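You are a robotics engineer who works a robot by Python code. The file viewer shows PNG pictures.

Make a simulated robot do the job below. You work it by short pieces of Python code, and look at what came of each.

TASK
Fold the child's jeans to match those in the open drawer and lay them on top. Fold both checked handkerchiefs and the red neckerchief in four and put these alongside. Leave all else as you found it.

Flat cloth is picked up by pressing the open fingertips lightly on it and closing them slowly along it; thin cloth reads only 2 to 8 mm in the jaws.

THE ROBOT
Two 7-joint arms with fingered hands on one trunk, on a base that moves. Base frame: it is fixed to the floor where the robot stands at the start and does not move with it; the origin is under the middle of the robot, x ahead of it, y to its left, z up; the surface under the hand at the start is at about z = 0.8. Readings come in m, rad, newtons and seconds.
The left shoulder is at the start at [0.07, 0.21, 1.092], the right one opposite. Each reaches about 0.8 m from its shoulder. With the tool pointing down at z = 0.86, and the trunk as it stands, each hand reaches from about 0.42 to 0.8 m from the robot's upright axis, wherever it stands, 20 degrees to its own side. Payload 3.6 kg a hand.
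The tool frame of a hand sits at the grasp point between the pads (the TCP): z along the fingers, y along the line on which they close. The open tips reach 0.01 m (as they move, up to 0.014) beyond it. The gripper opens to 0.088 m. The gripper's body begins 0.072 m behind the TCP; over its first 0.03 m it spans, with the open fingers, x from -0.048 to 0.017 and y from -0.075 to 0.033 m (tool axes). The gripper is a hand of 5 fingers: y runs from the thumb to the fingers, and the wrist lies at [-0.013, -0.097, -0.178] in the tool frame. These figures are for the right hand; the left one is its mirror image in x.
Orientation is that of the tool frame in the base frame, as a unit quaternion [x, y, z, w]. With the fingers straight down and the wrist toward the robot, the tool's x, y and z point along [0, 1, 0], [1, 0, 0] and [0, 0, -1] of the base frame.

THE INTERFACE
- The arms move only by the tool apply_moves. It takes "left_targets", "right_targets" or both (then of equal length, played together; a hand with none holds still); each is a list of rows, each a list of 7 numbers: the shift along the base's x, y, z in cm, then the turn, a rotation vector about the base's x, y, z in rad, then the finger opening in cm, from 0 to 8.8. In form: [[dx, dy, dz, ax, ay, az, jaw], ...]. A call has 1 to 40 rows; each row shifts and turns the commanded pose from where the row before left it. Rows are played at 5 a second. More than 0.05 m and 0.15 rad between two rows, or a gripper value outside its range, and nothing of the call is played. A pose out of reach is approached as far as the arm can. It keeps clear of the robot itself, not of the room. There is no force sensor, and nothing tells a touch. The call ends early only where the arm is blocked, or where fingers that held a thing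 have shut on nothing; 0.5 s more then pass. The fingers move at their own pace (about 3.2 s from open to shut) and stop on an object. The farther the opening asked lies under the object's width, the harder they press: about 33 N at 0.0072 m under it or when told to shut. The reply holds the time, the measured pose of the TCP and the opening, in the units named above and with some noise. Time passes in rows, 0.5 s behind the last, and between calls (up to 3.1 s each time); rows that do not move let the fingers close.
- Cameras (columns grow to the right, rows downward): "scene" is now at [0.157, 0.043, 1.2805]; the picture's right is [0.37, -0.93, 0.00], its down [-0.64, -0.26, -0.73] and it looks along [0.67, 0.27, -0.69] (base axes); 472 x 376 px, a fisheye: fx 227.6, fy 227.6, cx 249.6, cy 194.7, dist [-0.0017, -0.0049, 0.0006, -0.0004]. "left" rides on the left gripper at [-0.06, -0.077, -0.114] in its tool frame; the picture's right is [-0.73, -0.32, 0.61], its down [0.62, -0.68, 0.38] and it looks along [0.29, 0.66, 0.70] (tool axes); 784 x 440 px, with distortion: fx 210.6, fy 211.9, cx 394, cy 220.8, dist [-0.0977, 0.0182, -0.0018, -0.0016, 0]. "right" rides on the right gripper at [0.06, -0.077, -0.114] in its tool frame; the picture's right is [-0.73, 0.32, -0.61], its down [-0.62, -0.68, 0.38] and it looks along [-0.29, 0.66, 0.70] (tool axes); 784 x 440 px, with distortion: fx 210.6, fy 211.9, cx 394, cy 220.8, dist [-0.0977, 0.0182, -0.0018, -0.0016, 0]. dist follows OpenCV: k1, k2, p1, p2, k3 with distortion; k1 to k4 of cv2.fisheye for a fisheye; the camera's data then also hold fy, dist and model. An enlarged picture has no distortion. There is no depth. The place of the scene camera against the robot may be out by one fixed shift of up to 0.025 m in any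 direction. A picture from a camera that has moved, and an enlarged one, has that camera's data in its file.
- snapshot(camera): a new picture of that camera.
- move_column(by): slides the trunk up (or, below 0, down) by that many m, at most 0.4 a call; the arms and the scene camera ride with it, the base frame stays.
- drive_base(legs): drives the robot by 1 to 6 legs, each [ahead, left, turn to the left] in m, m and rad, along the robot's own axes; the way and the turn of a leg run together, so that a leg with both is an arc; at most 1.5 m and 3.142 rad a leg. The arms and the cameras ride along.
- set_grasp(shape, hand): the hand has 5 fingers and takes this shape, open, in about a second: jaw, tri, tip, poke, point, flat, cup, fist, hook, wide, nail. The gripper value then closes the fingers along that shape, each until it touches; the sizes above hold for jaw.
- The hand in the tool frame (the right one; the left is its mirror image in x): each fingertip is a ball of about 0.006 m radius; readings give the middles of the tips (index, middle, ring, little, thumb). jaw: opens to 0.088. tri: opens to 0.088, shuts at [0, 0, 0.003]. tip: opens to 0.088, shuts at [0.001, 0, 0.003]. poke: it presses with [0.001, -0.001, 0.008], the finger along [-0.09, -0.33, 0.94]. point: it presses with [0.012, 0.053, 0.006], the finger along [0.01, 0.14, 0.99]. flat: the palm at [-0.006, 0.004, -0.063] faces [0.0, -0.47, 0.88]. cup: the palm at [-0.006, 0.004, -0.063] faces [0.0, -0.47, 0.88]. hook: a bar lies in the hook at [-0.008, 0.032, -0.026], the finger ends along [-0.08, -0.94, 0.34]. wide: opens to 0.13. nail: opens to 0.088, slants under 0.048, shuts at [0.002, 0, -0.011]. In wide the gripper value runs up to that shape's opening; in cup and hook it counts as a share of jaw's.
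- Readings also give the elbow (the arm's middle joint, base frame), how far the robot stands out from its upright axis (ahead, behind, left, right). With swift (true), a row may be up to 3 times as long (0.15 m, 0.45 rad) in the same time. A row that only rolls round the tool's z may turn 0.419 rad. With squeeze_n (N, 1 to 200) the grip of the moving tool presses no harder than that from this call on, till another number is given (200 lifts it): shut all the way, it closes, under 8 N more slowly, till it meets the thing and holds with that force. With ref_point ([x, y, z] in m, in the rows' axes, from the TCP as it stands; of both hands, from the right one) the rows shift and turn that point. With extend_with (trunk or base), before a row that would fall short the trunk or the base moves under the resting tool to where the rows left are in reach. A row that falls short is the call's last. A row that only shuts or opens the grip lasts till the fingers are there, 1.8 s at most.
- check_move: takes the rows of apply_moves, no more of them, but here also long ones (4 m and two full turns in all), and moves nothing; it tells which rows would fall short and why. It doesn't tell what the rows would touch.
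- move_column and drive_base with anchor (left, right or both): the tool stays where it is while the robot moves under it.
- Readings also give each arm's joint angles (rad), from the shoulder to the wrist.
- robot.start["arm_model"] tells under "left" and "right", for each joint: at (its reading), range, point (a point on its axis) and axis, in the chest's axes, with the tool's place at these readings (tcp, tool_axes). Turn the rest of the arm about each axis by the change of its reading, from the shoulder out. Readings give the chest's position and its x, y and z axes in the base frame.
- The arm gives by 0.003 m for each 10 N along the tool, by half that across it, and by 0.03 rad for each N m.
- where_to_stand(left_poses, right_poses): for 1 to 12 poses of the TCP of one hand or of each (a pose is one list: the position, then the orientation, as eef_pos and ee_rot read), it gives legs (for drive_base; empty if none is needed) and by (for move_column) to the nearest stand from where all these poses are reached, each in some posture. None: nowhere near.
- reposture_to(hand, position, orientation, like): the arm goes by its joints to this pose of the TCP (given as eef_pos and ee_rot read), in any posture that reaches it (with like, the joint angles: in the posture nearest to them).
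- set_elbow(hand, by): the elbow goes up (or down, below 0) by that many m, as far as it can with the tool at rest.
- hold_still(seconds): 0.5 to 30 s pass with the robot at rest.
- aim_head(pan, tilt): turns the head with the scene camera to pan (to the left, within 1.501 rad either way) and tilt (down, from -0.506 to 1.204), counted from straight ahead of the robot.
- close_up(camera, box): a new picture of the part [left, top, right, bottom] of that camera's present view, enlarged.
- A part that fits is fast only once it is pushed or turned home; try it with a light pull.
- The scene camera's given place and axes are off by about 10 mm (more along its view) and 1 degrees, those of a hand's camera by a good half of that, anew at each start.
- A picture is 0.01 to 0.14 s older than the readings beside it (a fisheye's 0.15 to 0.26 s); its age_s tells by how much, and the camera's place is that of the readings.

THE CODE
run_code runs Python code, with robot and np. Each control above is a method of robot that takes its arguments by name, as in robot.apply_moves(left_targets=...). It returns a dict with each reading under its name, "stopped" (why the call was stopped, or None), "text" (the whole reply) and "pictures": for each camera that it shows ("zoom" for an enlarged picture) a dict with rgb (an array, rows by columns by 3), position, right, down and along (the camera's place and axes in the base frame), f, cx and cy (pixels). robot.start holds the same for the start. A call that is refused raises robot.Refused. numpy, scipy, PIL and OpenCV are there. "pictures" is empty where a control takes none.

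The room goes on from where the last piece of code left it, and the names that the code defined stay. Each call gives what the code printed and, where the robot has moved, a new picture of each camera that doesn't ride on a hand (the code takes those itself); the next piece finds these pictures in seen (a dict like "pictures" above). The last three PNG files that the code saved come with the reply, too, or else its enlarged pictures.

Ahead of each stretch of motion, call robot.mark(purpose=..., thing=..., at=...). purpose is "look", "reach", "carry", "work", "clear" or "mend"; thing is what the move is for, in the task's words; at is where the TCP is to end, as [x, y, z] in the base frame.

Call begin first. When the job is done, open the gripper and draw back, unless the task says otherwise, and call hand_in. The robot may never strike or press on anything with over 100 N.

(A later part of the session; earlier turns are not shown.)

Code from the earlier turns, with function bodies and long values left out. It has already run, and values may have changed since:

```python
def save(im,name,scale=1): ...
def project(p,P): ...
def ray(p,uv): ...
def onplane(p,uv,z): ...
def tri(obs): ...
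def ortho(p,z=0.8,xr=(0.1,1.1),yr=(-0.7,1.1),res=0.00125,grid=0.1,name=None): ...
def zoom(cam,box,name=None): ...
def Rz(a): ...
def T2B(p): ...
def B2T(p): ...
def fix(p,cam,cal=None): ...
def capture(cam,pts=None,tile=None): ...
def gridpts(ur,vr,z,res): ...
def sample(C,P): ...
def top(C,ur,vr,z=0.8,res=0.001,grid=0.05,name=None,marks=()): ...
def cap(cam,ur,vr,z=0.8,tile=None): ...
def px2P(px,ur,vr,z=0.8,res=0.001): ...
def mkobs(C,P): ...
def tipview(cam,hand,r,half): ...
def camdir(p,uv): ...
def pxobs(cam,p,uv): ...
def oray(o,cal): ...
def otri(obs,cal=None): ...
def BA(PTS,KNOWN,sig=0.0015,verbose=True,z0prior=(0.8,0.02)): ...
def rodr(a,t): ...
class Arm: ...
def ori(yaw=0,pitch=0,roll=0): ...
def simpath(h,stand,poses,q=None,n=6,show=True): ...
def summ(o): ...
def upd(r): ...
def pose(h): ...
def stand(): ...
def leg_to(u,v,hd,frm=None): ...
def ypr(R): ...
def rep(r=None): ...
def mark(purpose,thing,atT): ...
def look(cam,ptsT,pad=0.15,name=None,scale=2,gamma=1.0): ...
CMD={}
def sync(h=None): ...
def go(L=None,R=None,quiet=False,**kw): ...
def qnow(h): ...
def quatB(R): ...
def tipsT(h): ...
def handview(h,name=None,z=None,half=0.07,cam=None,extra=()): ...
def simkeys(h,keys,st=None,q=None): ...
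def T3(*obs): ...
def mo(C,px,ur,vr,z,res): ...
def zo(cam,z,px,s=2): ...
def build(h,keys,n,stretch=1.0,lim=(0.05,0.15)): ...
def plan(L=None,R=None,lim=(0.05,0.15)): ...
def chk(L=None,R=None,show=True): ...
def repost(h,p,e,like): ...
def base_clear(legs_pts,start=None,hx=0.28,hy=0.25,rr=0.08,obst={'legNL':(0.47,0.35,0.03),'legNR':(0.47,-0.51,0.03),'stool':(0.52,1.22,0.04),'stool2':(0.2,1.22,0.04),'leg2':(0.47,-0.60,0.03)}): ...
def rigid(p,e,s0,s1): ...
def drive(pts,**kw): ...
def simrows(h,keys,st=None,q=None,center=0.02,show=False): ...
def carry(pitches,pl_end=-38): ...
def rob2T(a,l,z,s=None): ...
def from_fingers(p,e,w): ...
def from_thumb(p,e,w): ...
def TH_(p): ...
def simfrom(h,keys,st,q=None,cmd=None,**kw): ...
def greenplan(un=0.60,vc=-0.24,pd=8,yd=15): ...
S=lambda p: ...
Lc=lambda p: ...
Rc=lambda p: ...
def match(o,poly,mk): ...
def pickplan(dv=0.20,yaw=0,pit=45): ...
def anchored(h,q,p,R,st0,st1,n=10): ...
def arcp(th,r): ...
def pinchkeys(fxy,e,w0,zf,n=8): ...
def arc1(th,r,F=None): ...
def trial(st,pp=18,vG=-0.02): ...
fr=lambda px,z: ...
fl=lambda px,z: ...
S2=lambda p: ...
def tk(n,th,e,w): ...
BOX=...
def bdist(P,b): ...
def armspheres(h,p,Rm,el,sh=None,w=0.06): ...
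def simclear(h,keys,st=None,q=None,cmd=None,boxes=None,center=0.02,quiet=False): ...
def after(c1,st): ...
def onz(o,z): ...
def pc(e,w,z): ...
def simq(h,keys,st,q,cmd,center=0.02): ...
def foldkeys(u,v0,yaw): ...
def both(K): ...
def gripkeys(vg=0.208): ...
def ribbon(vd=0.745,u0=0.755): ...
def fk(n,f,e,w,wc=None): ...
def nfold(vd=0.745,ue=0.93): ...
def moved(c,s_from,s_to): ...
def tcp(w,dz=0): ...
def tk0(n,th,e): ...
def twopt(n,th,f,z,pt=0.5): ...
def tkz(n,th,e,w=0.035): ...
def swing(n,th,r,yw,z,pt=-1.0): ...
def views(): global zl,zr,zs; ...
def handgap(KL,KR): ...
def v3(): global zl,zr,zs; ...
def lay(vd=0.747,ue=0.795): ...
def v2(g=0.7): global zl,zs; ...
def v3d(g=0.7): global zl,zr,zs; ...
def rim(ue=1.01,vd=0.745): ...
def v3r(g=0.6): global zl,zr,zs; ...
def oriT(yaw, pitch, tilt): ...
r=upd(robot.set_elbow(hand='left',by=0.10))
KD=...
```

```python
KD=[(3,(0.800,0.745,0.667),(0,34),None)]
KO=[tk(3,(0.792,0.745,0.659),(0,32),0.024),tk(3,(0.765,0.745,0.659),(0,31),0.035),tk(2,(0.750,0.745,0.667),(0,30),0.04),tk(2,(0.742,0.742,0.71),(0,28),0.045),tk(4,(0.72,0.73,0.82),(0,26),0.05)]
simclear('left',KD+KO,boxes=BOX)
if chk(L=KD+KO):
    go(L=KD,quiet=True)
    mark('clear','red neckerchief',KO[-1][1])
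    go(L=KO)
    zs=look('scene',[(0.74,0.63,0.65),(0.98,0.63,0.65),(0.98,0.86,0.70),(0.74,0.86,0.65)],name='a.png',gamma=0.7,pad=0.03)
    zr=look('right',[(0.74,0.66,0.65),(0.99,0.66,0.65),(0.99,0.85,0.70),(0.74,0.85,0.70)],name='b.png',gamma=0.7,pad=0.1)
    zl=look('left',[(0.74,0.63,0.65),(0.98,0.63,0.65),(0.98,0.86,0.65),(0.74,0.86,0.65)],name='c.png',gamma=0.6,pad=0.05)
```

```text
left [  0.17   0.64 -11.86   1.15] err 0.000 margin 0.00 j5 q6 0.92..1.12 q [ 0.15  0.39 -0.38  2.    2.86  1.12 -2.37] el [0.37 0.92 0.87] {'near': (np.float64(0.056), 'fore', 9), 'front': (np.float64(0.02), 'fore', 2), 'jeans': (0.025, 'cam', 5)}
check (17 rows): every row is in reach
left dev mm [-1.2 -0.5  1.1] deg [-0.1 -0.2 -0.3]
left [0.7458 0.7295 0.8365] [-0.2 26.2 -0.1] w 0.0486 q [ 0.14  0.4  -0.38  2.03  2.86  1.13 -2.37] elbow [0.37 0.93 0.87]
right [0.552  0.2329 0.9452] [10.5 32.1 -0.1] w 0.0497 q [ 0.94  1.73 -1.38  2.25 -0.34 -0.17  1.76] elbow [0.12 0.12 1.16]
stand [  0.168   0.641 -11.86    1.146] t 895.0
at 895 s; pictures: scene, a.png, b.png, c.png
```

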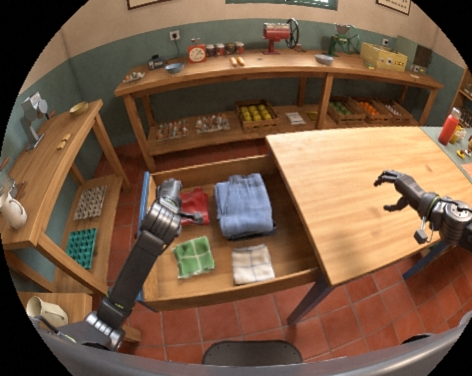

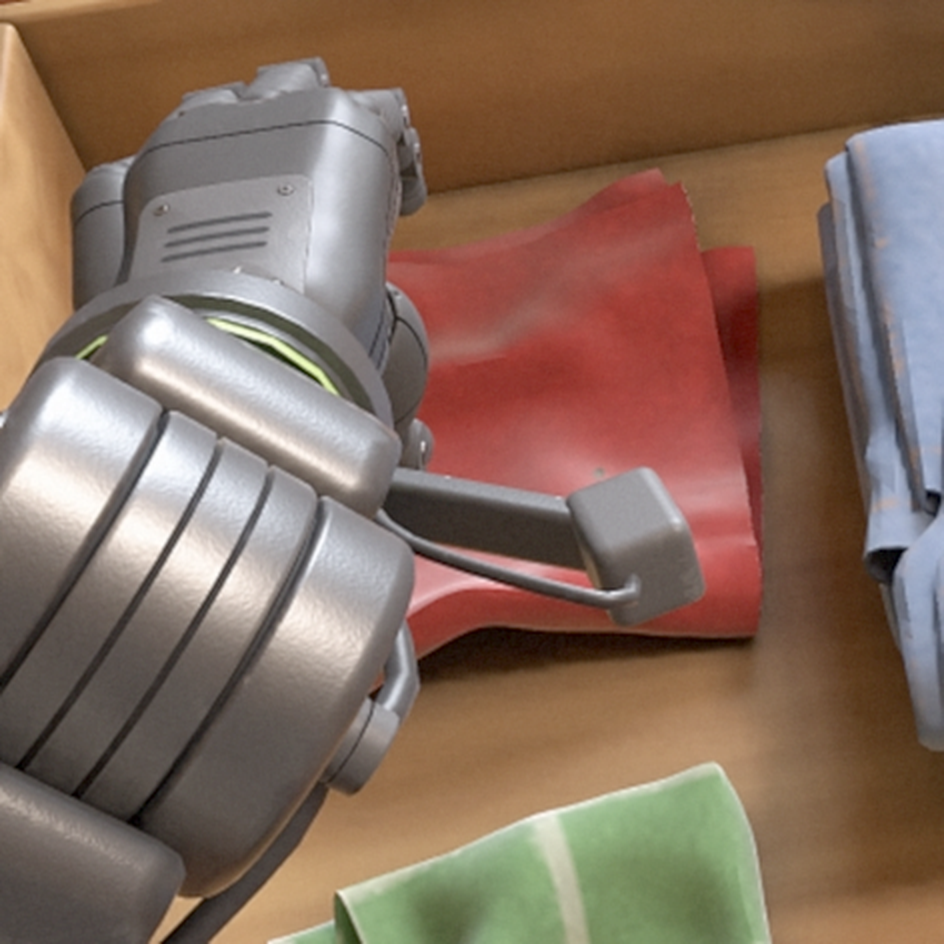

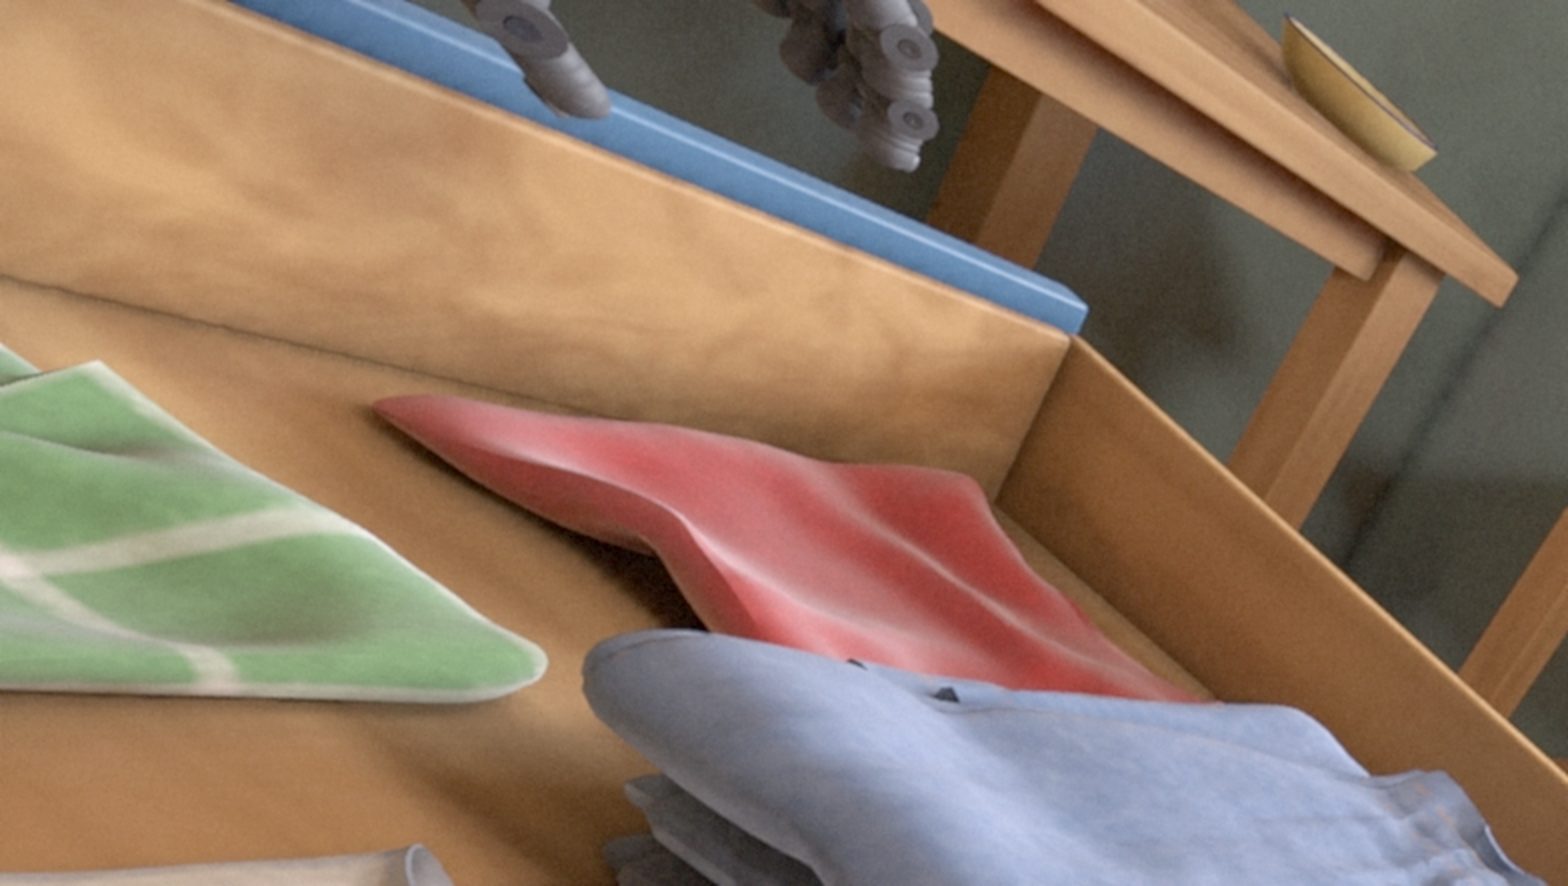

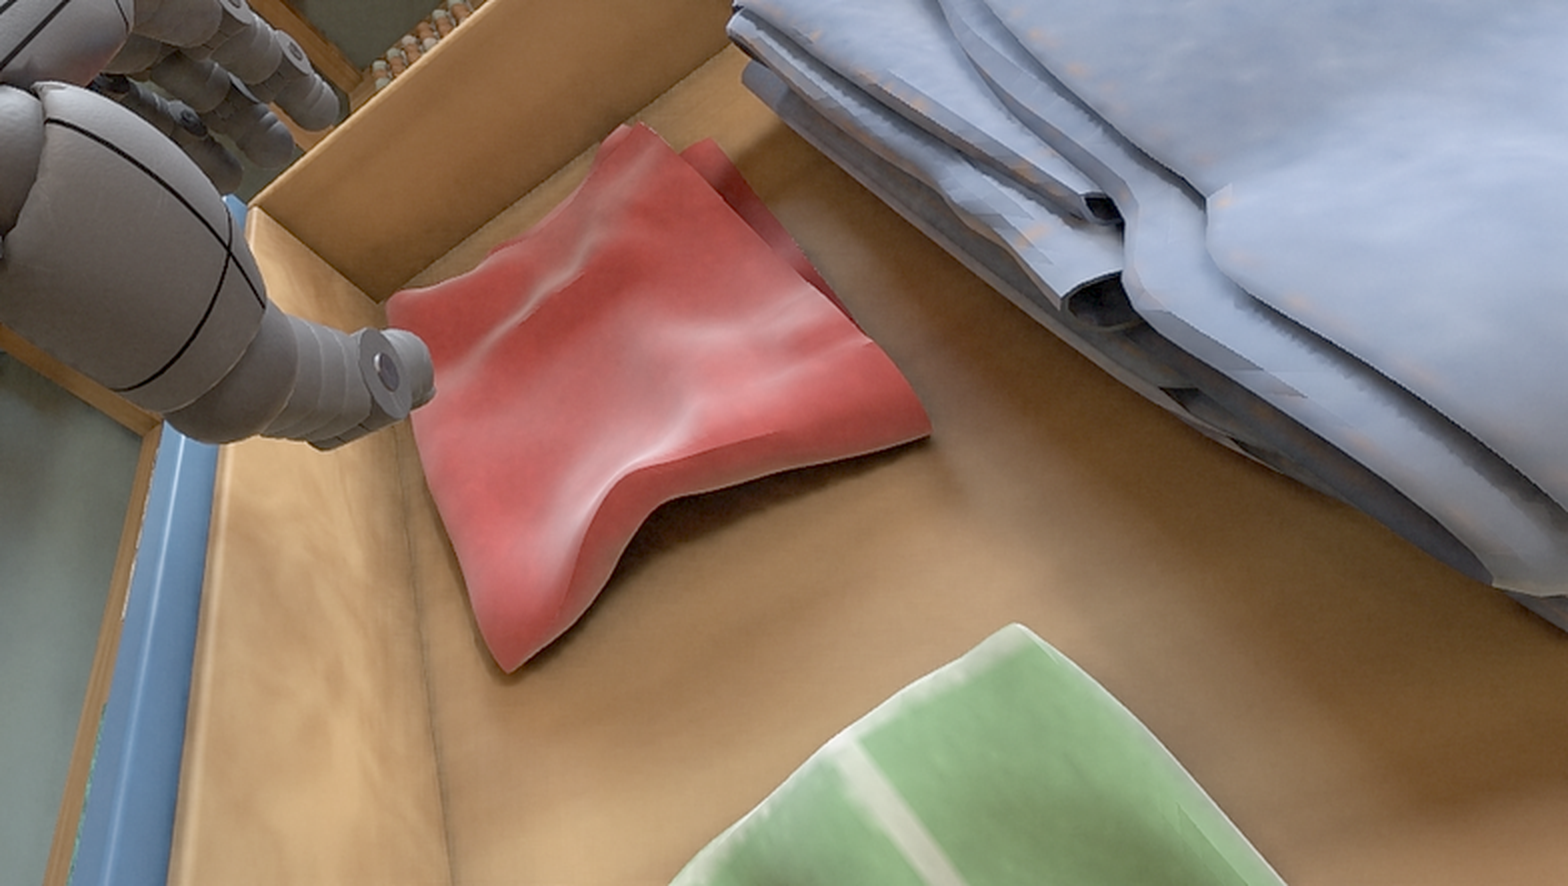

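```python
print('arch top',match(Rc((680,512)),[(570,560),(590,520),(620,475),(680,455),(780,432)],Lc),'arch under',T3(Rc((652,548)),Lc((662,503))))
print('top spine',T3(Rc((970,477)),Lc((390,297))),'foldL',T3(Rc((374,405)),Lc((508,672))),'foldR',T3(S((757,636)),Lc((930,434))))
print('C',T3(S((659,170)),Lc((625,125))),'B',T3(S((682,185)),Lc((640,123))),'D',T3(S((753,247)),Lc((713,138))))
zl=look('left',[(0.86,0.76,0.65),(0.97,0.76,0.65),(0.97,0.86,0.68),(0.86,0.86,0.65)],name='c.png',gamma=0.5,pad=0.1)
zs=look('scene',[(0.50,0.46,0.65),(0.68,0.46,0.65),(0.68,0.64,0.65),(0.50,0.64,0.65)],name='a.png',gamma=0.8,pad=0.05)
zr=look('right',[(0.50,0.46,0.65),(0.68,0.46,0.65),(0.68,0.64,0.65),(0.50,0.64,0.65)],name='b.png',gamma=0.8,pad=0.05)
```

```text
arch top (array([0.769, 0.732, 0.693]), array([0., 0.])) arch under (array([0.774, 0.744, 0.668]), array([0.2, 0.2]))
top spine (array([0.927, 0.83 , 0.678]), array([0.2, 0.2])) foldL (array([0.759, 0.821, 0.654]), array([0.2, 0.2])) foldR (array([0.765, 0.669, 0.653]), array([0.5, 0.5]))
C (array([0.959, 0.682, 0.655]), array([0.7, 0.7])) B (array([0.944, 0.675, 0.661]), array([0.1, 0.1])) D (array([0.927, 0.655, 0.643]), array([1.1, 1.1]))
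at 895 s; pictures: c.png, a.png, b.png
```

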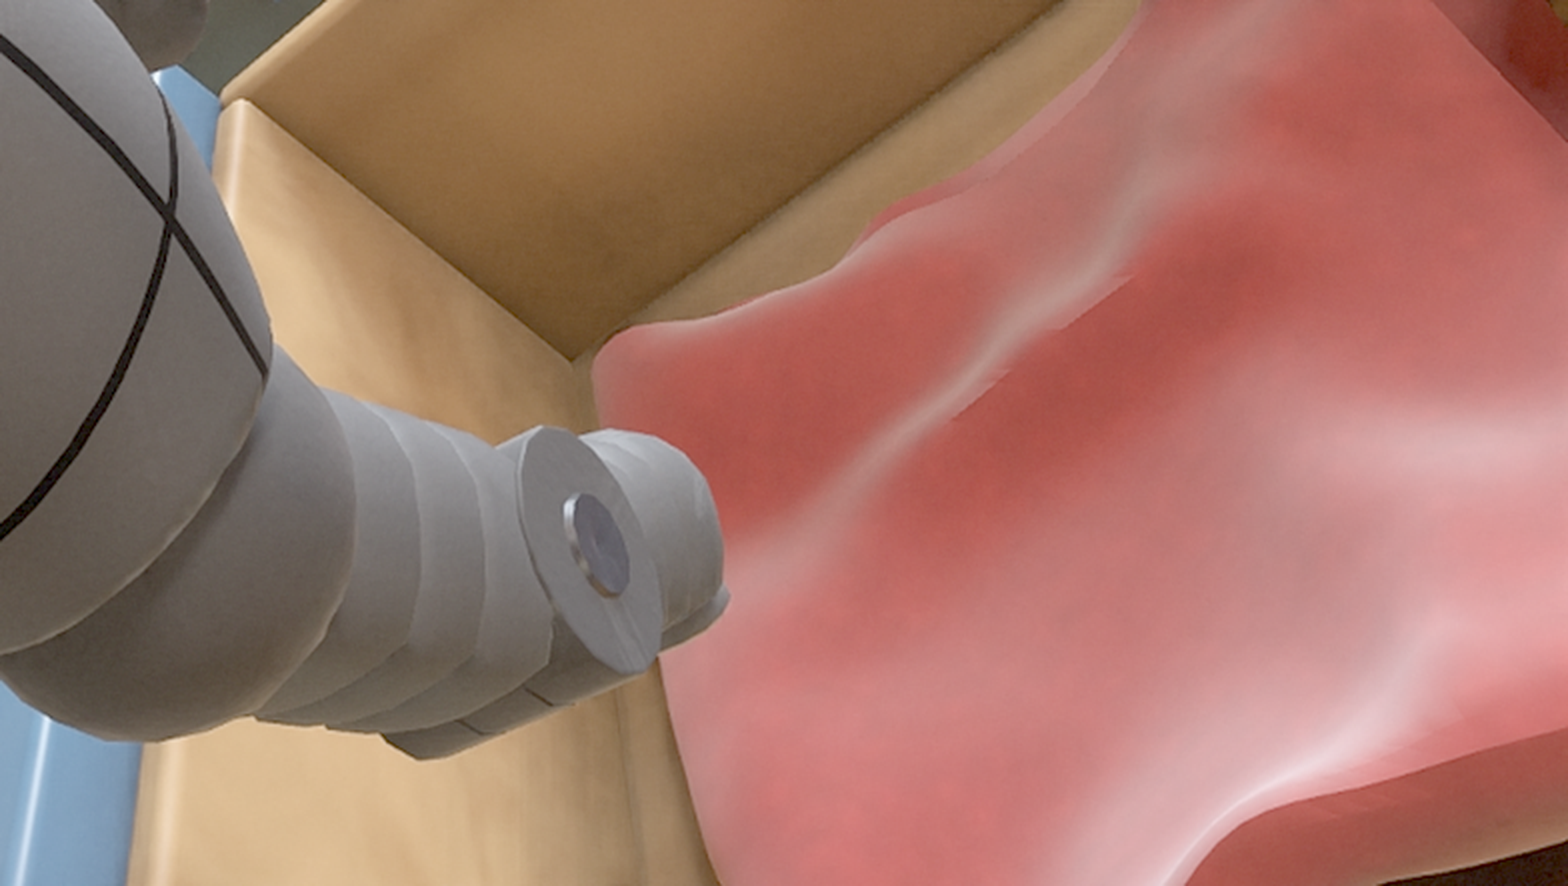

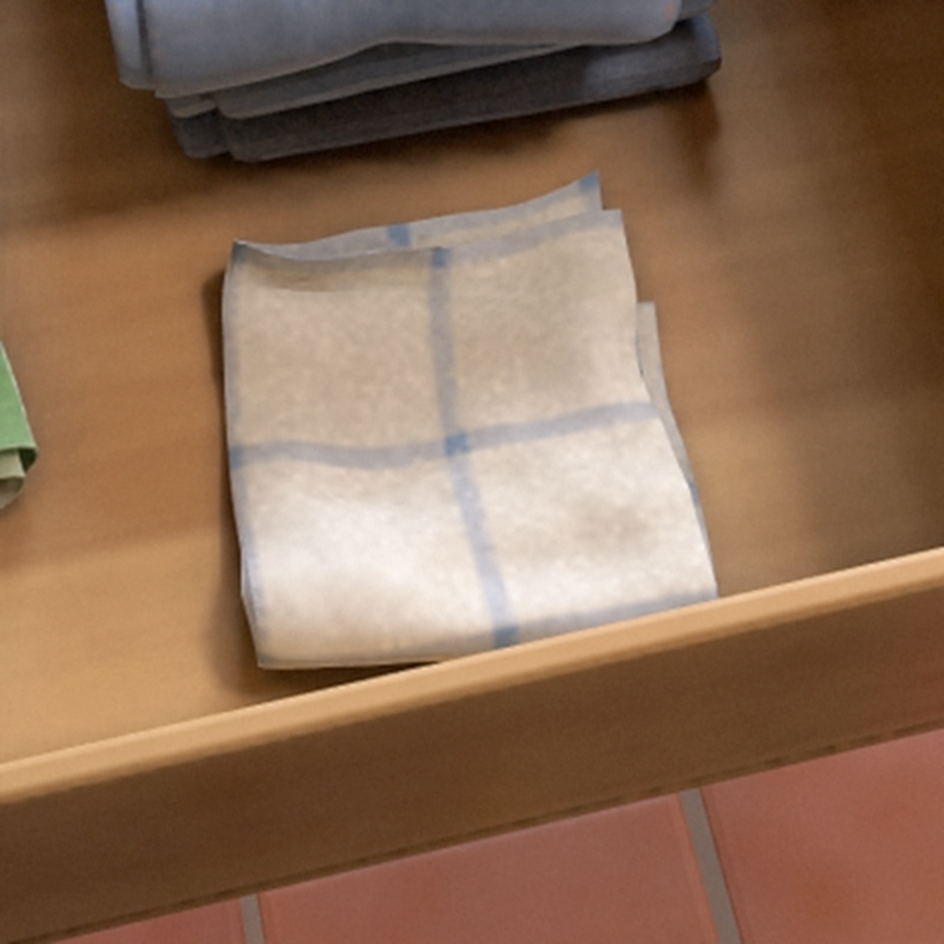

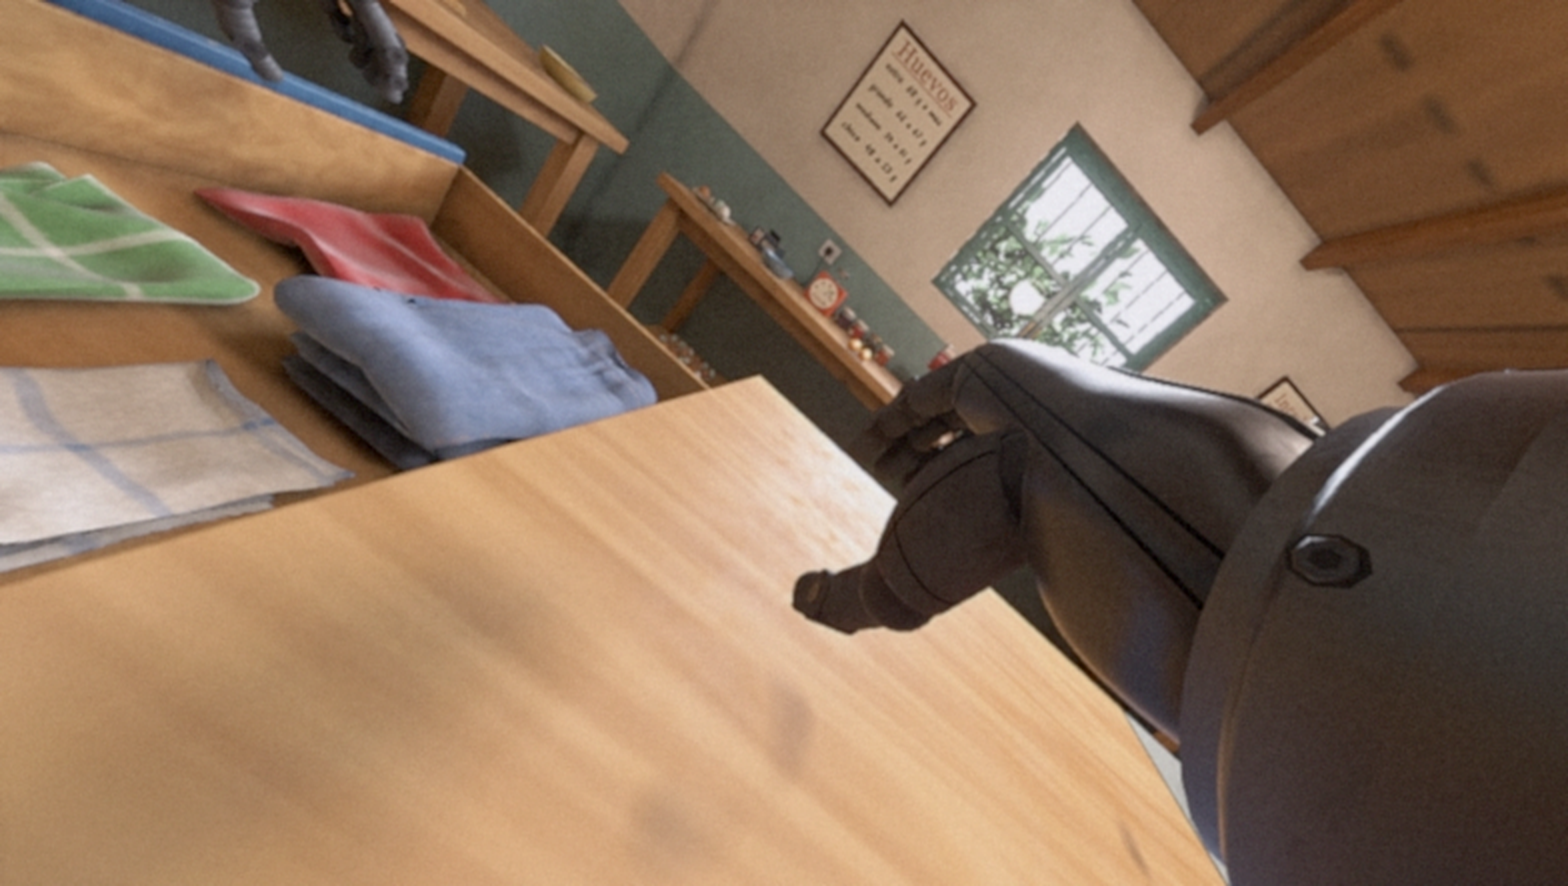

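```python
print('white C',T3(S((597,172)),Rc((355,477))),'B',onz(S((622,210)),0.651),'D',onz(S((655,303)),0.647),'spine',T3(S((234,242)),Rc((210,359))),'foldL',onz(S((260,668)),0.652))
for pt in (12,20,28):
    KP=[(5,(0.778,0.742,0.715),(0,pt),0.0),(4,(0.780,0.742,0.6595),(0,pt),0.0),(1,None,None,None),(3,(0.778,0.742,0.73),(0,pt),0.0),(5,(0.70,0.77,0.93),(0,30),0.05)]
    print(pt); simclear('left',KP,boxes=BOX); chk(L=KP)
for yw in (0,12,25):
    KW=[(7,(0.62,0.50,0.90),(yw,15),0.0),(5,(0.643,0.517,0.70),(yw,10),0.0),(3,(0.643,0.517,0.655),(yw,10),0.0),(3,(0.626,0.517,0.655),(yw,6),0.0),(8,(0.54,0.517,0.664),(yw,-20),0.0),(3,(0.55,0.517,0.75),(yw,-15),0.0)]
    print(yw); simclear('right',KW,boxes=BOX); chk(R=KW)
```

```text
white C (array([0.658, 0.491, 0.649]), array([1.1, 1.1])) B [0.645 0.487 0.651] D [0.616 0.485 0.647] spine (array([0.651, 0.601, 0.665]), array([0.9, 0.9])) foldL [0.537 0.614 0.652]
12
left [  0.17   0.64 -11.86   1.15] err 0.013 margin 0.00 j5 q6 0.67..1.23 q [ 0.02 -0.05 -0.02  2.37  2.86  1.23 -3.  ] el [0.31 0.81 0.84] {'near': (np.float64(0.032), 'fore', 10), 'front': (0.062, 'palm', 12), 'jeans': (0.036, 'cam', 9)}
check (20 rows): left hand would fall short: row 3, 16 (row 3: joint 5, 7 at its end (1 is at the shoulder); short by 0.009 m and 0.035 rad; another posture of the arm reaches the last pose; with extend_with the robot looks for a place from which the rows are in reach)
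20
left [  0.17   0.64 -11.86   1.15] err 0.012 margin 0.00 j5 q6 0.60..1.23 q [ 0.02 -0.05 -0.02  2.37  2.86  1.23 -3.  ] el [0.31 0.81 0.84] {'near': (np.float64(0.019), 'fore', 9), 'front': (np.float64(0.02), 'fore', 10), 'jeans': (0.031, 'cam', 10)}
check (20 rows): left hand would fall short: row 15, 16, 17, 18, 20 (row 15: joint 5 at its end (1 is at the shoulder); short by 0.017 m and 0.0 rad; another posture of the arm reaches the last pose; with extend_with the robot looks for a place from which the rows are in reach)
28
left [  0.17   0.64 -11.86   1.15] err 0.018 margin 0.00 j5 q6 0.53..1.23 q [ 0.02 -0.05 -0.02  2.37  2.86  1.23 -3.  ] el [0.31 0.81 0.84] {'near': (np.float64(0.006), 'fore', 9), 'front': (np.float64(0.007), 'fore', 10), 'jeans': (0.031, 'cam', 10)}
check (20 rows): left hand would fall short: row 18, 19, 20 (row 18: joint 5 at its end (1 is at the shoulder); short by 0.022 m and 0.0 rad; another posture of the arm reaches the last pose; with extend_with the robot looks for a place from which the rows are in reach)
0
right [  0.17   0.64 -11.86   1.15] err 0.000 margin 0.00 j6 q6 -1.41..-0.30 q [ 1.12  0.54 -1.75  1.97  0.66 -1.28  1.4 ] el [0.4  0.24 1.02] {'near': (0.01, 'cam', 20), 'table': (np.float64(0.022), 'fore', 15), 'jeans': (0.022, 'little', 13), 'top': (np.float64(0.022), 'fore', 15)}
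check (31 rows): every row is in reach
12
right [  0.17   0.64 -11.86   1.15] err 0.000 margin 0.08 j6 q6 -1.33..-0.27 q [ 0.85  0.57 -1.43  1.96  0.6  -1.33  0.98] el [0.37 0.24 0.97] {'near': (0.001, 'cam', 19), 'table': (np.float64(0.001), 'fore', 15), 'jeans': (0.014, 'little', 13), 'top': (np.float64(0.001), 'fore', 15)}
check (31 rows): every row is in reach
25
right [  0.17   0.64 -11.86   1.15] err 0.000 margin 0.15 j6 q6 -1.26..-0.23 q [ 0.83  0.59 -1.39  1.95  0.67 -1.26  0.71] el [0.36 0.24 0.97] {'near': (-0.004, 'cam', 18), 'table': (np.float64(-0.007), 'fore', 15), 'jeans': (0.007, 'little', 15), 'top': (np.float64(-0.007), 'fore', 15)}
check (31 rows): every row is in reach
at 895 s; pictures: scene
```

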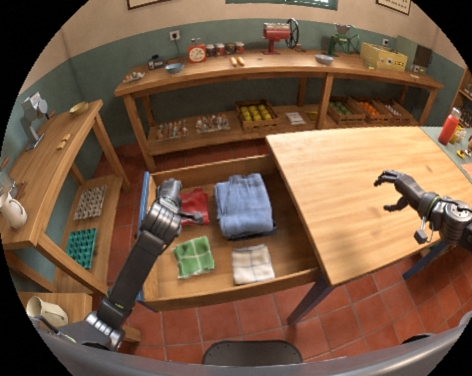

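```python
q=qnow('left'); qn=q.copy(); qn[4]-=np.pi; qn[5]*=-1; qn[6]+=np.pi; print(qn.round(2))
qg=np.array([0.6,0.75,-1.2,2.0,-0.1,-1.15,1.3])
c0=[np.array([0.775,0.742,0.85]),ori(0,16),0.0]
qq,cc=simclear('left',[(2,(0.775,0.742,0.85),(0,16),0.0)],q=qg,cmd=c0,boxes=BOX)
KP=[(4,(0.778,0.742,0.715),(0,14),0.0),(4,(0.780,0.742,0.6595),(0,14),0.0),(1,None,None,None),(3,(0.778,0.742,0.73),(0,14),0.0),(3,(0.73,0.68,0.84),(-8,14),0.0)]
q2,c2=simclear('left',KP,q=qq,cmd=cc,boxes=BOX)
for yw in (-10,-20,-30,-40):
    KW=[(5,(0.65,0.53,0.82),(yw,12),0.0),(4,(0.643,0.50,0.70),(yw,10),0.0),(3,(0.643,0.50,0.655),(yw,10),0.0),(3,(0.626,0.50,0.655),(yw,3),0.0),(3,(0.595,0.50,0.664),(yw,-12),0.0),(5,(0.545,0.50,0.664),(yw,-24),0.0),(3,(0.555,0.50,0.75),(yw,-20),0.0)]
    print(yw); simclear('left',KW,q=q2,cmd=c2,boxes=BOX)
for st in [(0.06,0.715,-4,1.146),(0.12,0.70,-8,1.146),(0.10,0.72,-15,1.146)]:
  for yw in (0,10):
    KW=[(7,(0.62,0.50,0.90),(yw,15),0.0),(5,(0.643,0.517,0.70),(yw,10),0.0),(3,(0.643,0.517,0.655),(yw,10),0.0),(3,(0.626,0.517,0.655),(yw,3),0.0),(3,(0.595,0.517,0.664),(yw,-12),0.0),(5,(0.545,0.517,0.664),(yw,-24),0.0),(3,(0.555,0.517,0.75),(yw,-20),0.0)]
    print(yw); simclear('right',KW,st=st,boxes=BOX)
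```

```text
[ 0.14  0.4  -0.38  2.03 -0.28 -1.13  0.77]
left [  0.17   0.64 -11.86   1.15] err 0.000 margin 0.17 j6 q6 -1.24..-1.24 q [ 0.77  0.84 -1.06  1.9   0.2  -1.24  1.25] el [0.48 1.01 1.  ] {}
left [  0.17   0.64 -11.86   1.15] err 0.000 margin 0.12 j6 q6 -1.29..-0.83 q [ 0.77  0.76 -1.12  1.98  0.18 -1.29  1.23] el [0.49 0.98 0.98] {'front': (np.float64(0.039), 'fore', 9), 'jeans': (0.034, 'cam', 8)}
-10
left [  0.17   0.64 -11.86   1.15] err 0.000 margin 0.00 j6 q6 -1.41..-1.11 q [ 1.31  0.14 -1.92  1.65  0.95 -1.26  1.75] el [0.57 0.79 1.06] {'near': (0.009, 'cam', 11), 'table': (0.025, 'cam', 22), 'jeans': (0.016, 'little', 11), 'top': (0.025, 'cam', 22)}
-20
left [  0.17   0.64 -11.86   1.15] err 0.000 margin 0.00 j6 q6 -1.41..-1.04 q [ 1.08  0.2  -1.65  1.66  0.78 -1.39  1.41] el [0.55 0.81 1.  ] {'near': (0.003, 'cam', 12), 'table': (0.032, 'cam', 22), 'jeans': (0.009, 'little', 9), 'top': (0.032, 'cam', 22)}
-30
left [  0.17   0.64 -11.86   1.15] err 0.000 margin 0.02 j6 q6 -1.39..-0.89 q [ 1.    0.22 -1.55  1.66  0.73 -1.39  1.17] el [0.54 0.82 0.98] {'near': (0.0, 'cam', 12), 'table': (0.042, 'cam', 22), 'jeans': (0.004, 'little', 11), 'top': (0.042, 'cam', 22)}
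-40
left [  0.17   0.64 -11.86   1.15] err 0.000 margin 0.06 j6 q6 -1.35..-0.74 q [ 0.99  0.23 -1.54  1.66  0.76 -1.35  0.98] el [0.54 0.82 0.98] {'near': (0.001, 'cam', 13), 'front': (np.float64(0.078), 'fore', 11), 'table': (0.052, 'cam', 23), 'jeans': (-0.001, 'little', 11), 'top': (0.052, 'cam', 23)}
0
right [ 0.06  0.72 -4.    1.15] err 0.000 margin 0.17 j6 q6 -1.25..-0.28 q [ 0.93  0.69 -1.3   1.61  0.85 -1.25  0.87] el [0.31 0.31 1.  ] {'near': (0.018, 'wrist', 15), 'table': (np.float64(0.036), 'fore', 15), 'jeans': (0.022, 'little', 12), 'top': (np.float64(0.036), 'fore', 15)}
10
right [ 0.06  0.72 -4.    1.15] err 0.000 margin 0.22 j6 q6 -1.20..-0.25 q [ 0.95  0.69 -1.31  1.6   0.91 -1.2   0.68] el [0.31 0.31 1.  ] {'near': (0.009, 'cam', 15), 'table': (np.float64(0.024), 'fore', 15), 'jeans': (0.016, 'little', 14), 'top': (np.float64(0.024), 'fore', 15)}
0
right [ 0.12  0.7  -8.    1.15] err 0.000 margin 0.11 j6 q6 -1.30..-0.28 q [ 0.91  0.68 -1.37  1.8   0.78 -1.3   1.  ] el [0.34 0.28 0.99] {'near': (0.018, 'wrist', 15), 'table': (np.float64(0.022), 'fore', 15), 'jeans': (0.022, 'little', 12), 'top': (np.float64(0.022), 'fore', 15)}
10
right [ 0.12  0.7  -8.    1.15] err 0.000 margin 0.16 j6 q6 -1.26..-0.26 q [ 0.91  0.69 -1.36  1.79  0.82 -1.26  0.81] el [0.34 0.28 1.  ] {'near': (0.009, 'cam', 15), 'table': (np.float64(0.014), 'fore', 15), 'jeans': (0.016, 'little', 14), 'top': (np.float64(0.014), 'fore', 15)}
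0
right [  0.1    0.72 -15.     1.15] err 0.000 margin 0.14 j6 q6 -1.27..-0.28 q [ 0.97  0.52 -1.38  1.6   0.83 -1.27  0.84] el [0.31 0.32 0.99] {'near': (0.018, 'wrist', 15), 'table': (np.float64(0.035), 'fore', 15), 'jeans': (0.022, 'little', 12), 'top': (np.float64(0.035), 'fore', 15)}
10
right [  0.1    0.72 -15.     1.15] err 0.000 margin 0.19 j6 q6 -1.22..-0.26 q [ 0.99  0.52 -1.39  1.59  0.89 -1.22  0.65] el [0.31 0.31 1.  ] {'near': (0.009, 'cam', 15), 'table': (np.float64(0.024), 'fore', 15), 'jeans': (0.016, 'little', 14), 'top': (np.float64(0.024), 'fore', 15)}
at 895 s; pictures: none, as the robot has not moved
```

```python
KP=[(4,(0.770,0.740,0.765),(0,25),0.0),(3,(0.776,0.743,0.705),(0,20),0.0),(4,(0.775,0.744,0.6575),(0,16),0.0),(2,None,None,None)]
KU=[(3,(0.775,0.744,0.71),(0,20),0.0),(3,(0.772,0.742,0.78),(0,27),0.0),(3,(0.765,0.742,0.865),(0,34),0.03)]
simclear('left',KP+KU,boxes=BOX)
if chk(L=KP+KU):
    mark('work','red neckerchief',KP[2][1])
    go(L=KP,squeeze_n=5)
    mark('clear','red neckerchief',KU[-1][1])
    go(L=KU)
    zs=look('scene',[(0.74,0.63,0.65),(0.98,0.63,0.65),(0.98,0.86,0.70),(0.74,0.86,0.65)],name='a.png',gamma=0.7,pad=0.03)
    zr=look('right',[(0.74,0.66,0.65),(0.99,0.66,0.65),(0.99,0.85,0.70),(0.74,0.85,0.70)],name='b.png',gamma=0.7,pad=0.1)
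    zl=look('left',[(0.74,0.63,0.65),(0.98,0.63,0.65),(0.98,0.86,0.65),(0.74,0.86,0.65)],name='c.png',gamma=0.6,pad=0.05)
```

```text
left [  0.17   0.64 -11.86   1.15] err 0.000 margin 0.01 j5 q6 0.72..1.08 q [ 0.17  0.47 -0.4   2.01  2.79  1.04 -2.27] el [0.38 0.94 0.88] {'near': (np.float64(0.032), 'fore', 10), 'front': (np.float64(0.02), 'fore', 12), 'jeans': (0.035, 'cam', 12)}
check (22 rows): every row is in reach
left dev mm [-1.2 -0.4  1. ] deg [-0.1 -0.  -0.2]
left [0.7738 0.7436 0.6585] [-0.2 16.  -0.1] w 0.0 q [ 0.2   0.33 -0.44  1.4   2.85  0.73 -2.24] elbow [0.38 0.9  0.86]
right [0.5518 0.2325 0.9454] [10.5 32.1 -0.1] w 0.0497 q [ 0.94  1.73 -1.38  2.25 -0.34 -0.17  1.77] elbow [0.12 0.12 1.16]
stand [  0.168   0.641 -11.86    1.146] t 897.9
left dev mm [-1.  -0.2  0.9] deg [ 0.2  0.1 -0.2]
left [0.764  0.7418 0.8659] [-0.3 33.9  0.2] w 0.027 q [ 0.14  0.42 -0.35  2.04  2.79  1.03 -2.34] elbow [0.37 0.93 0.87]
right [0.5519 0.2326 0.9452] [10.5 32.1 -0.1] w 0.0497 q [ 0.94  1.73 -1.38  2.25 -0.33 -0.17  1.76] elbow [0.12 0.12 1.16]
stand [  0.168   0.641 -11.86    1.146] t 900.4
at 900 s; pictures: scene, a.png, b.png, c.png
```

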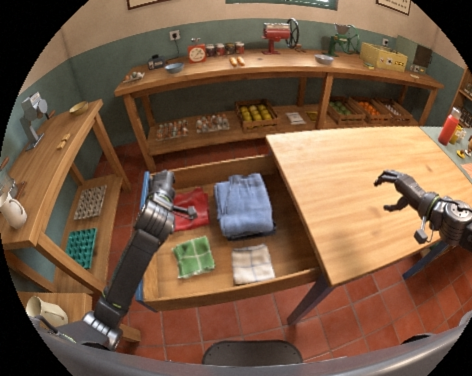

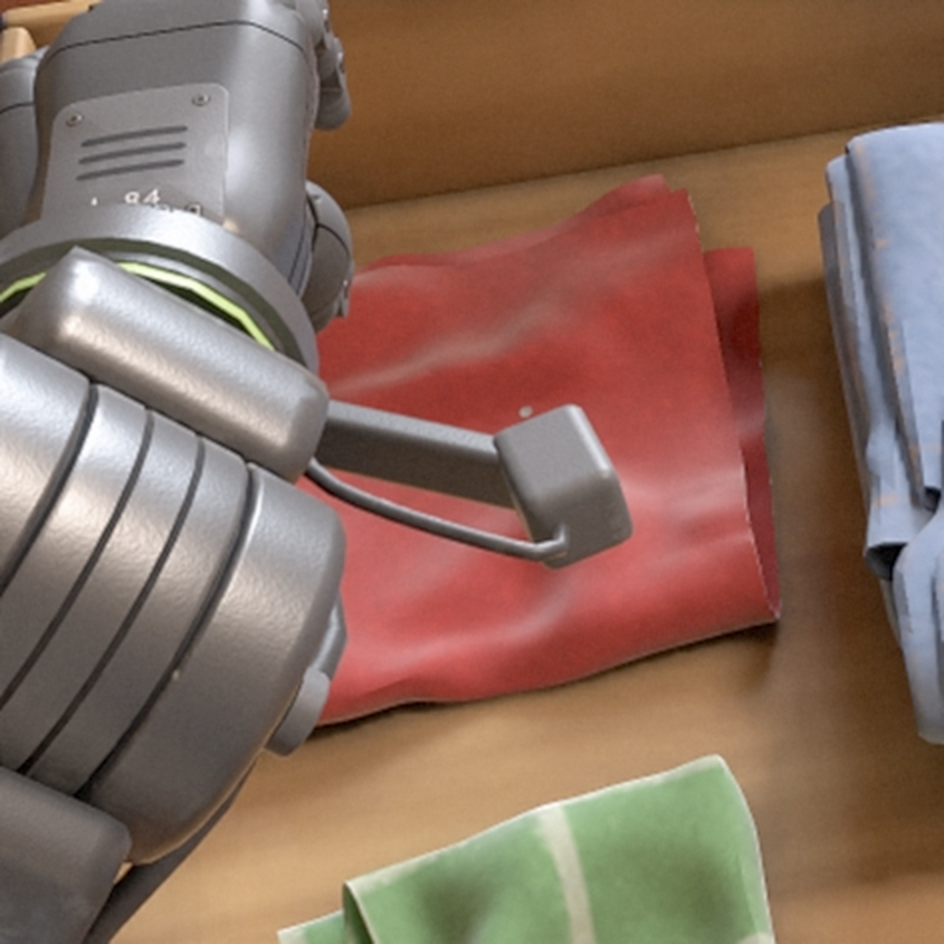

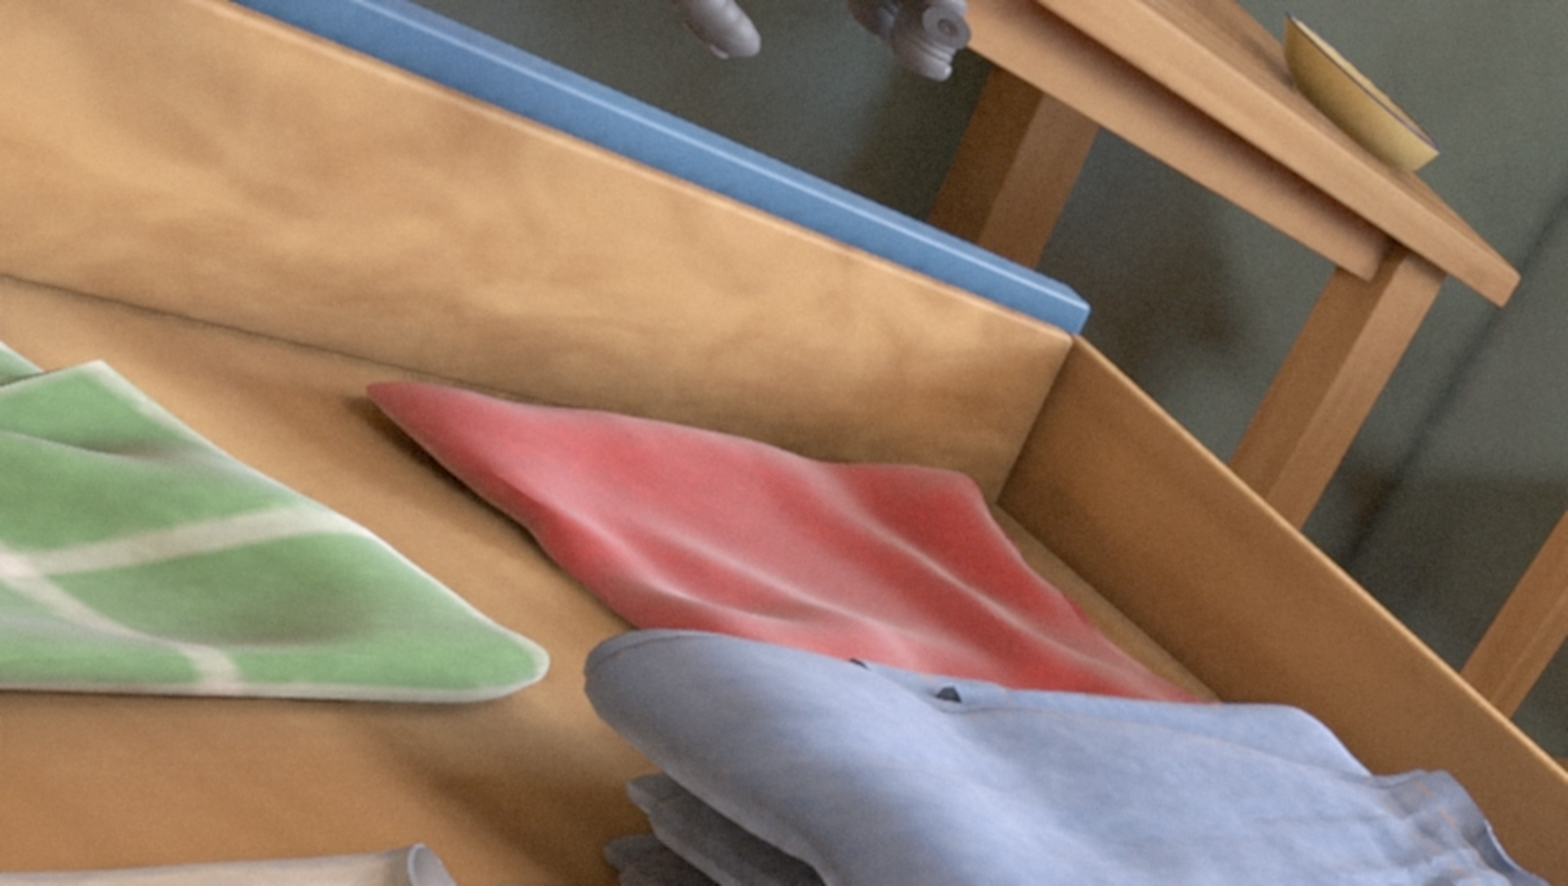

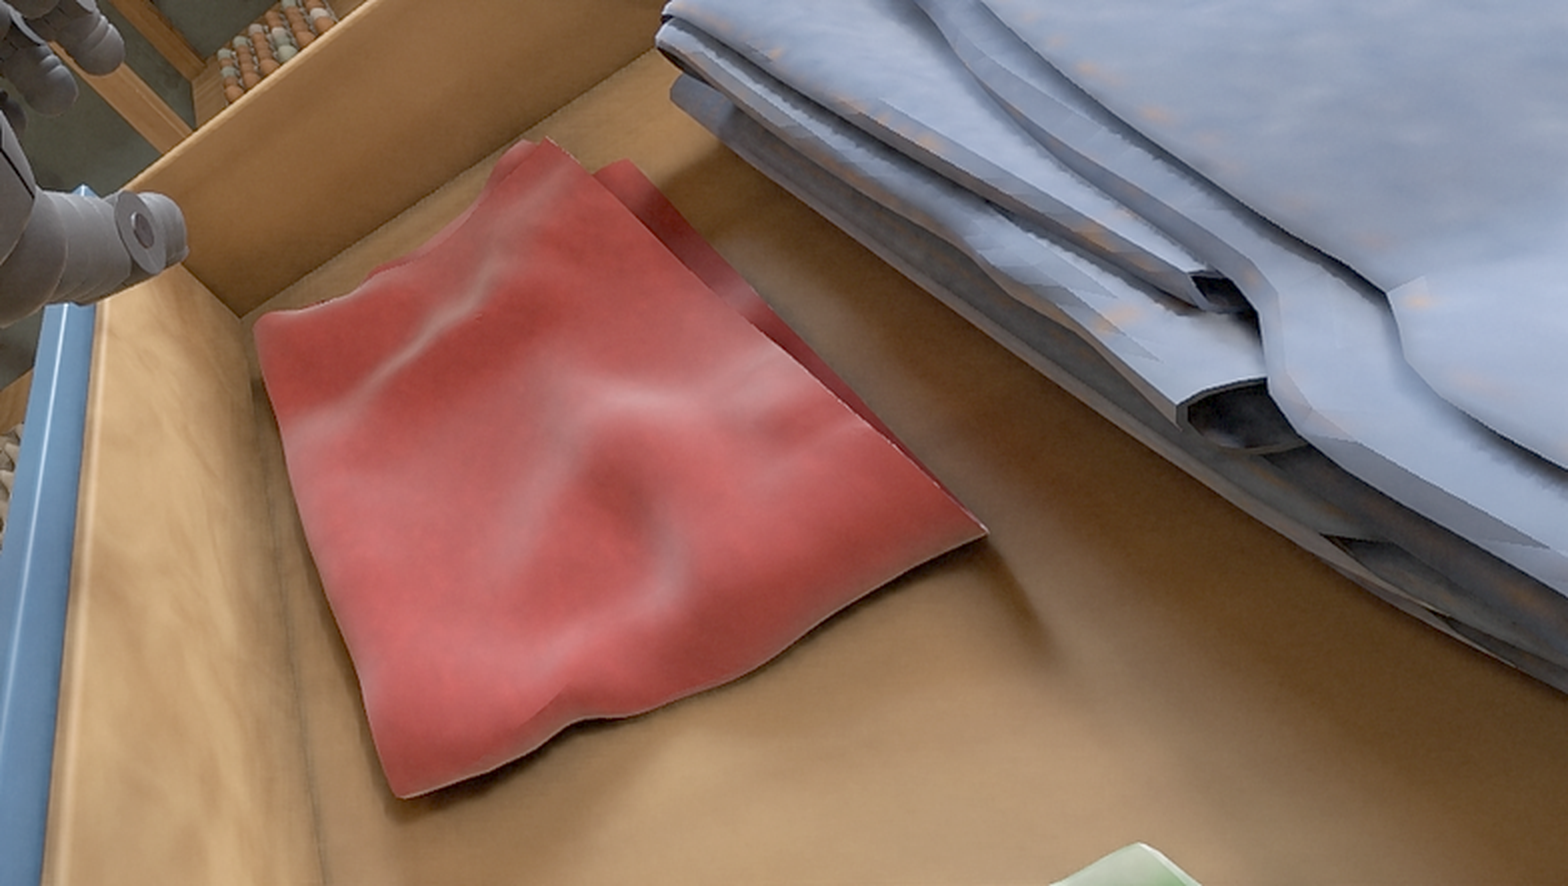

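```python
st=(0.10,0.72,-15,1.146)
def kw(v=0.498):
    return ([(7,(0.615,v-0.005,0.89),(2,16),0.0),(5,(0.640,v,0.73),(0,10),0.0),tk0(3,(0.640,v,0.668),(0,9))],
            [tk0(2,(0.640,v,0.6505),(0,9)),tk0(4,(0.621,v,0.6505),(0,5))],
            [tk0(2,(0.608,v+0.003,0.660),(0,-3)),tk0(3,(0.583,v+0.006,0.661),(0,-14)),tk0(4,(0.548,v+0.008,0.662),(0,-24)),(3,(0.565,v+0.008,0.76),(0,-18),0.0)])
a,b,c=kw(); simclear('right',a+b+c,st=st,boxes=BOX)
print(base_clear([st[:3]]))
mark('reach','white checked handkerchief',(0.642,0.498,0.654))
drive([st[:3]])
simclear('right',a+b+c,boxes=BOX); print(chk(R=a+b+c))
```

```text
right [  0.1    0.72 -15.     1.15] err 0.000 margin 0.15 j6 q6 -1.26..-0.28 q [ 0.97  0.54 -1.34  1.61  0.82 -1.26  0.81] el [0.3  0.31 0.99] {'near': (0.012, 'cam', 20), 'table': (np.float64(0.025), 'fore', 16), 'jeans': (0.022, 'little', 16), 'top': (np.float64(0.025), 'fore', 16)}
([[-0.08401149233045554, 0.06065761426428411, -0.05479938779914941]], {'legNL': 0.057, 'legNR': 0.846, 'stool': 0.309, 'stool2': 0.219, 'leg2': 0.935})
{'legNL': 0.057, 'legNR': 0.846, 'stool': 0.309, 'stool2': 0.219, 'leg2': 0.935}
left [0.6997 0.7871 0.8662] [-3.5 34.   0.2] w 0.0286 q [ 0.14  0.42 -0.35  2.04  2.79  1.03 -2.34] elbow [0.32 1.   0.87]
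right [0.4593 0.2909 0.946 ] [ 7.4 32.1 -0.3] w 0.0497 q [ 0.94  1.73 -1.38  2.25 -0.33 -0.17  1.76] elbow [0.02 0.2  1.16]
stand [  0.099   0.718 -14.782   1.146] t 902.0
right [  0.1    0.72 -14.78   1.15] err 0.000 margin 0.15 j6 q6 -1.26..-0.29 q [ 0.97  0.53 -1.34  1.6   0.82 -1.26  0.82] el [0.3  0.31 0.99] {'near': (0.012, 'cam', 20), 'table': (np.float64(0.025), 'fore', 17), 'jeans': (0.022, 'little', 16), 'top': (np.float64(0.025), 'fore', 17)}
check (33 rows): every row is in reach
True
at 902 s; pictures: scene
```

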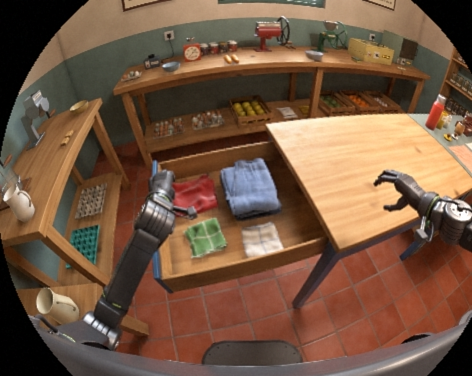

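```python
go(R=a,squeeze_n=5)
def vw():
    global zs,zr
    zs=look('scene',[(0.50,0.46,0.65),(0.68,0.46,0.65),(0.68,0.64,0.65),(0.50,0.64,0.65)],name='a.png',gamma=0.8,pad=0.05)
    zr=look('right',[(0.53,0.47,0.65),(0.68,0.47,0.65),(0.68,0.62,0.65),(0.53,0.62,0.65)],name='b.png',gamma=0.7,pad=0.05)
vw(); print(tipsT('right').round(4))
```

```text
right dev mm [-0.1 -0.5 -0.2] deg [ 0.1 -0.1  0.1]
left [0.7004 0.7874 0.8657] [-3.5 34.   0.2] w 0.0286 q [ 0.13  0.42 -0.35  2.04  2.79  1.03 -2.34] elbow [0.32 1.   0.87]
right [0.6428 0.4975 0.6713] [0.  9.1 0.1] w 0.0 q [ 0.73  0.43 -1.3   1.31  0.16 -0.7   1.03] elbow [0.28 0.35 0.94]
stand [  0.099   0.718 -14.782   1.145] t 905.6
[[0.6444 0.5033 0.6692]
 [0.6456 0.4882 0.6689]
 [0.6417 0.4747 0.6705]
 [0.6425 0.4618 0.6817]
 [0.6391 0.4964 0.6687]]
at 908 s; pictures: scene, a.png, b.png
```

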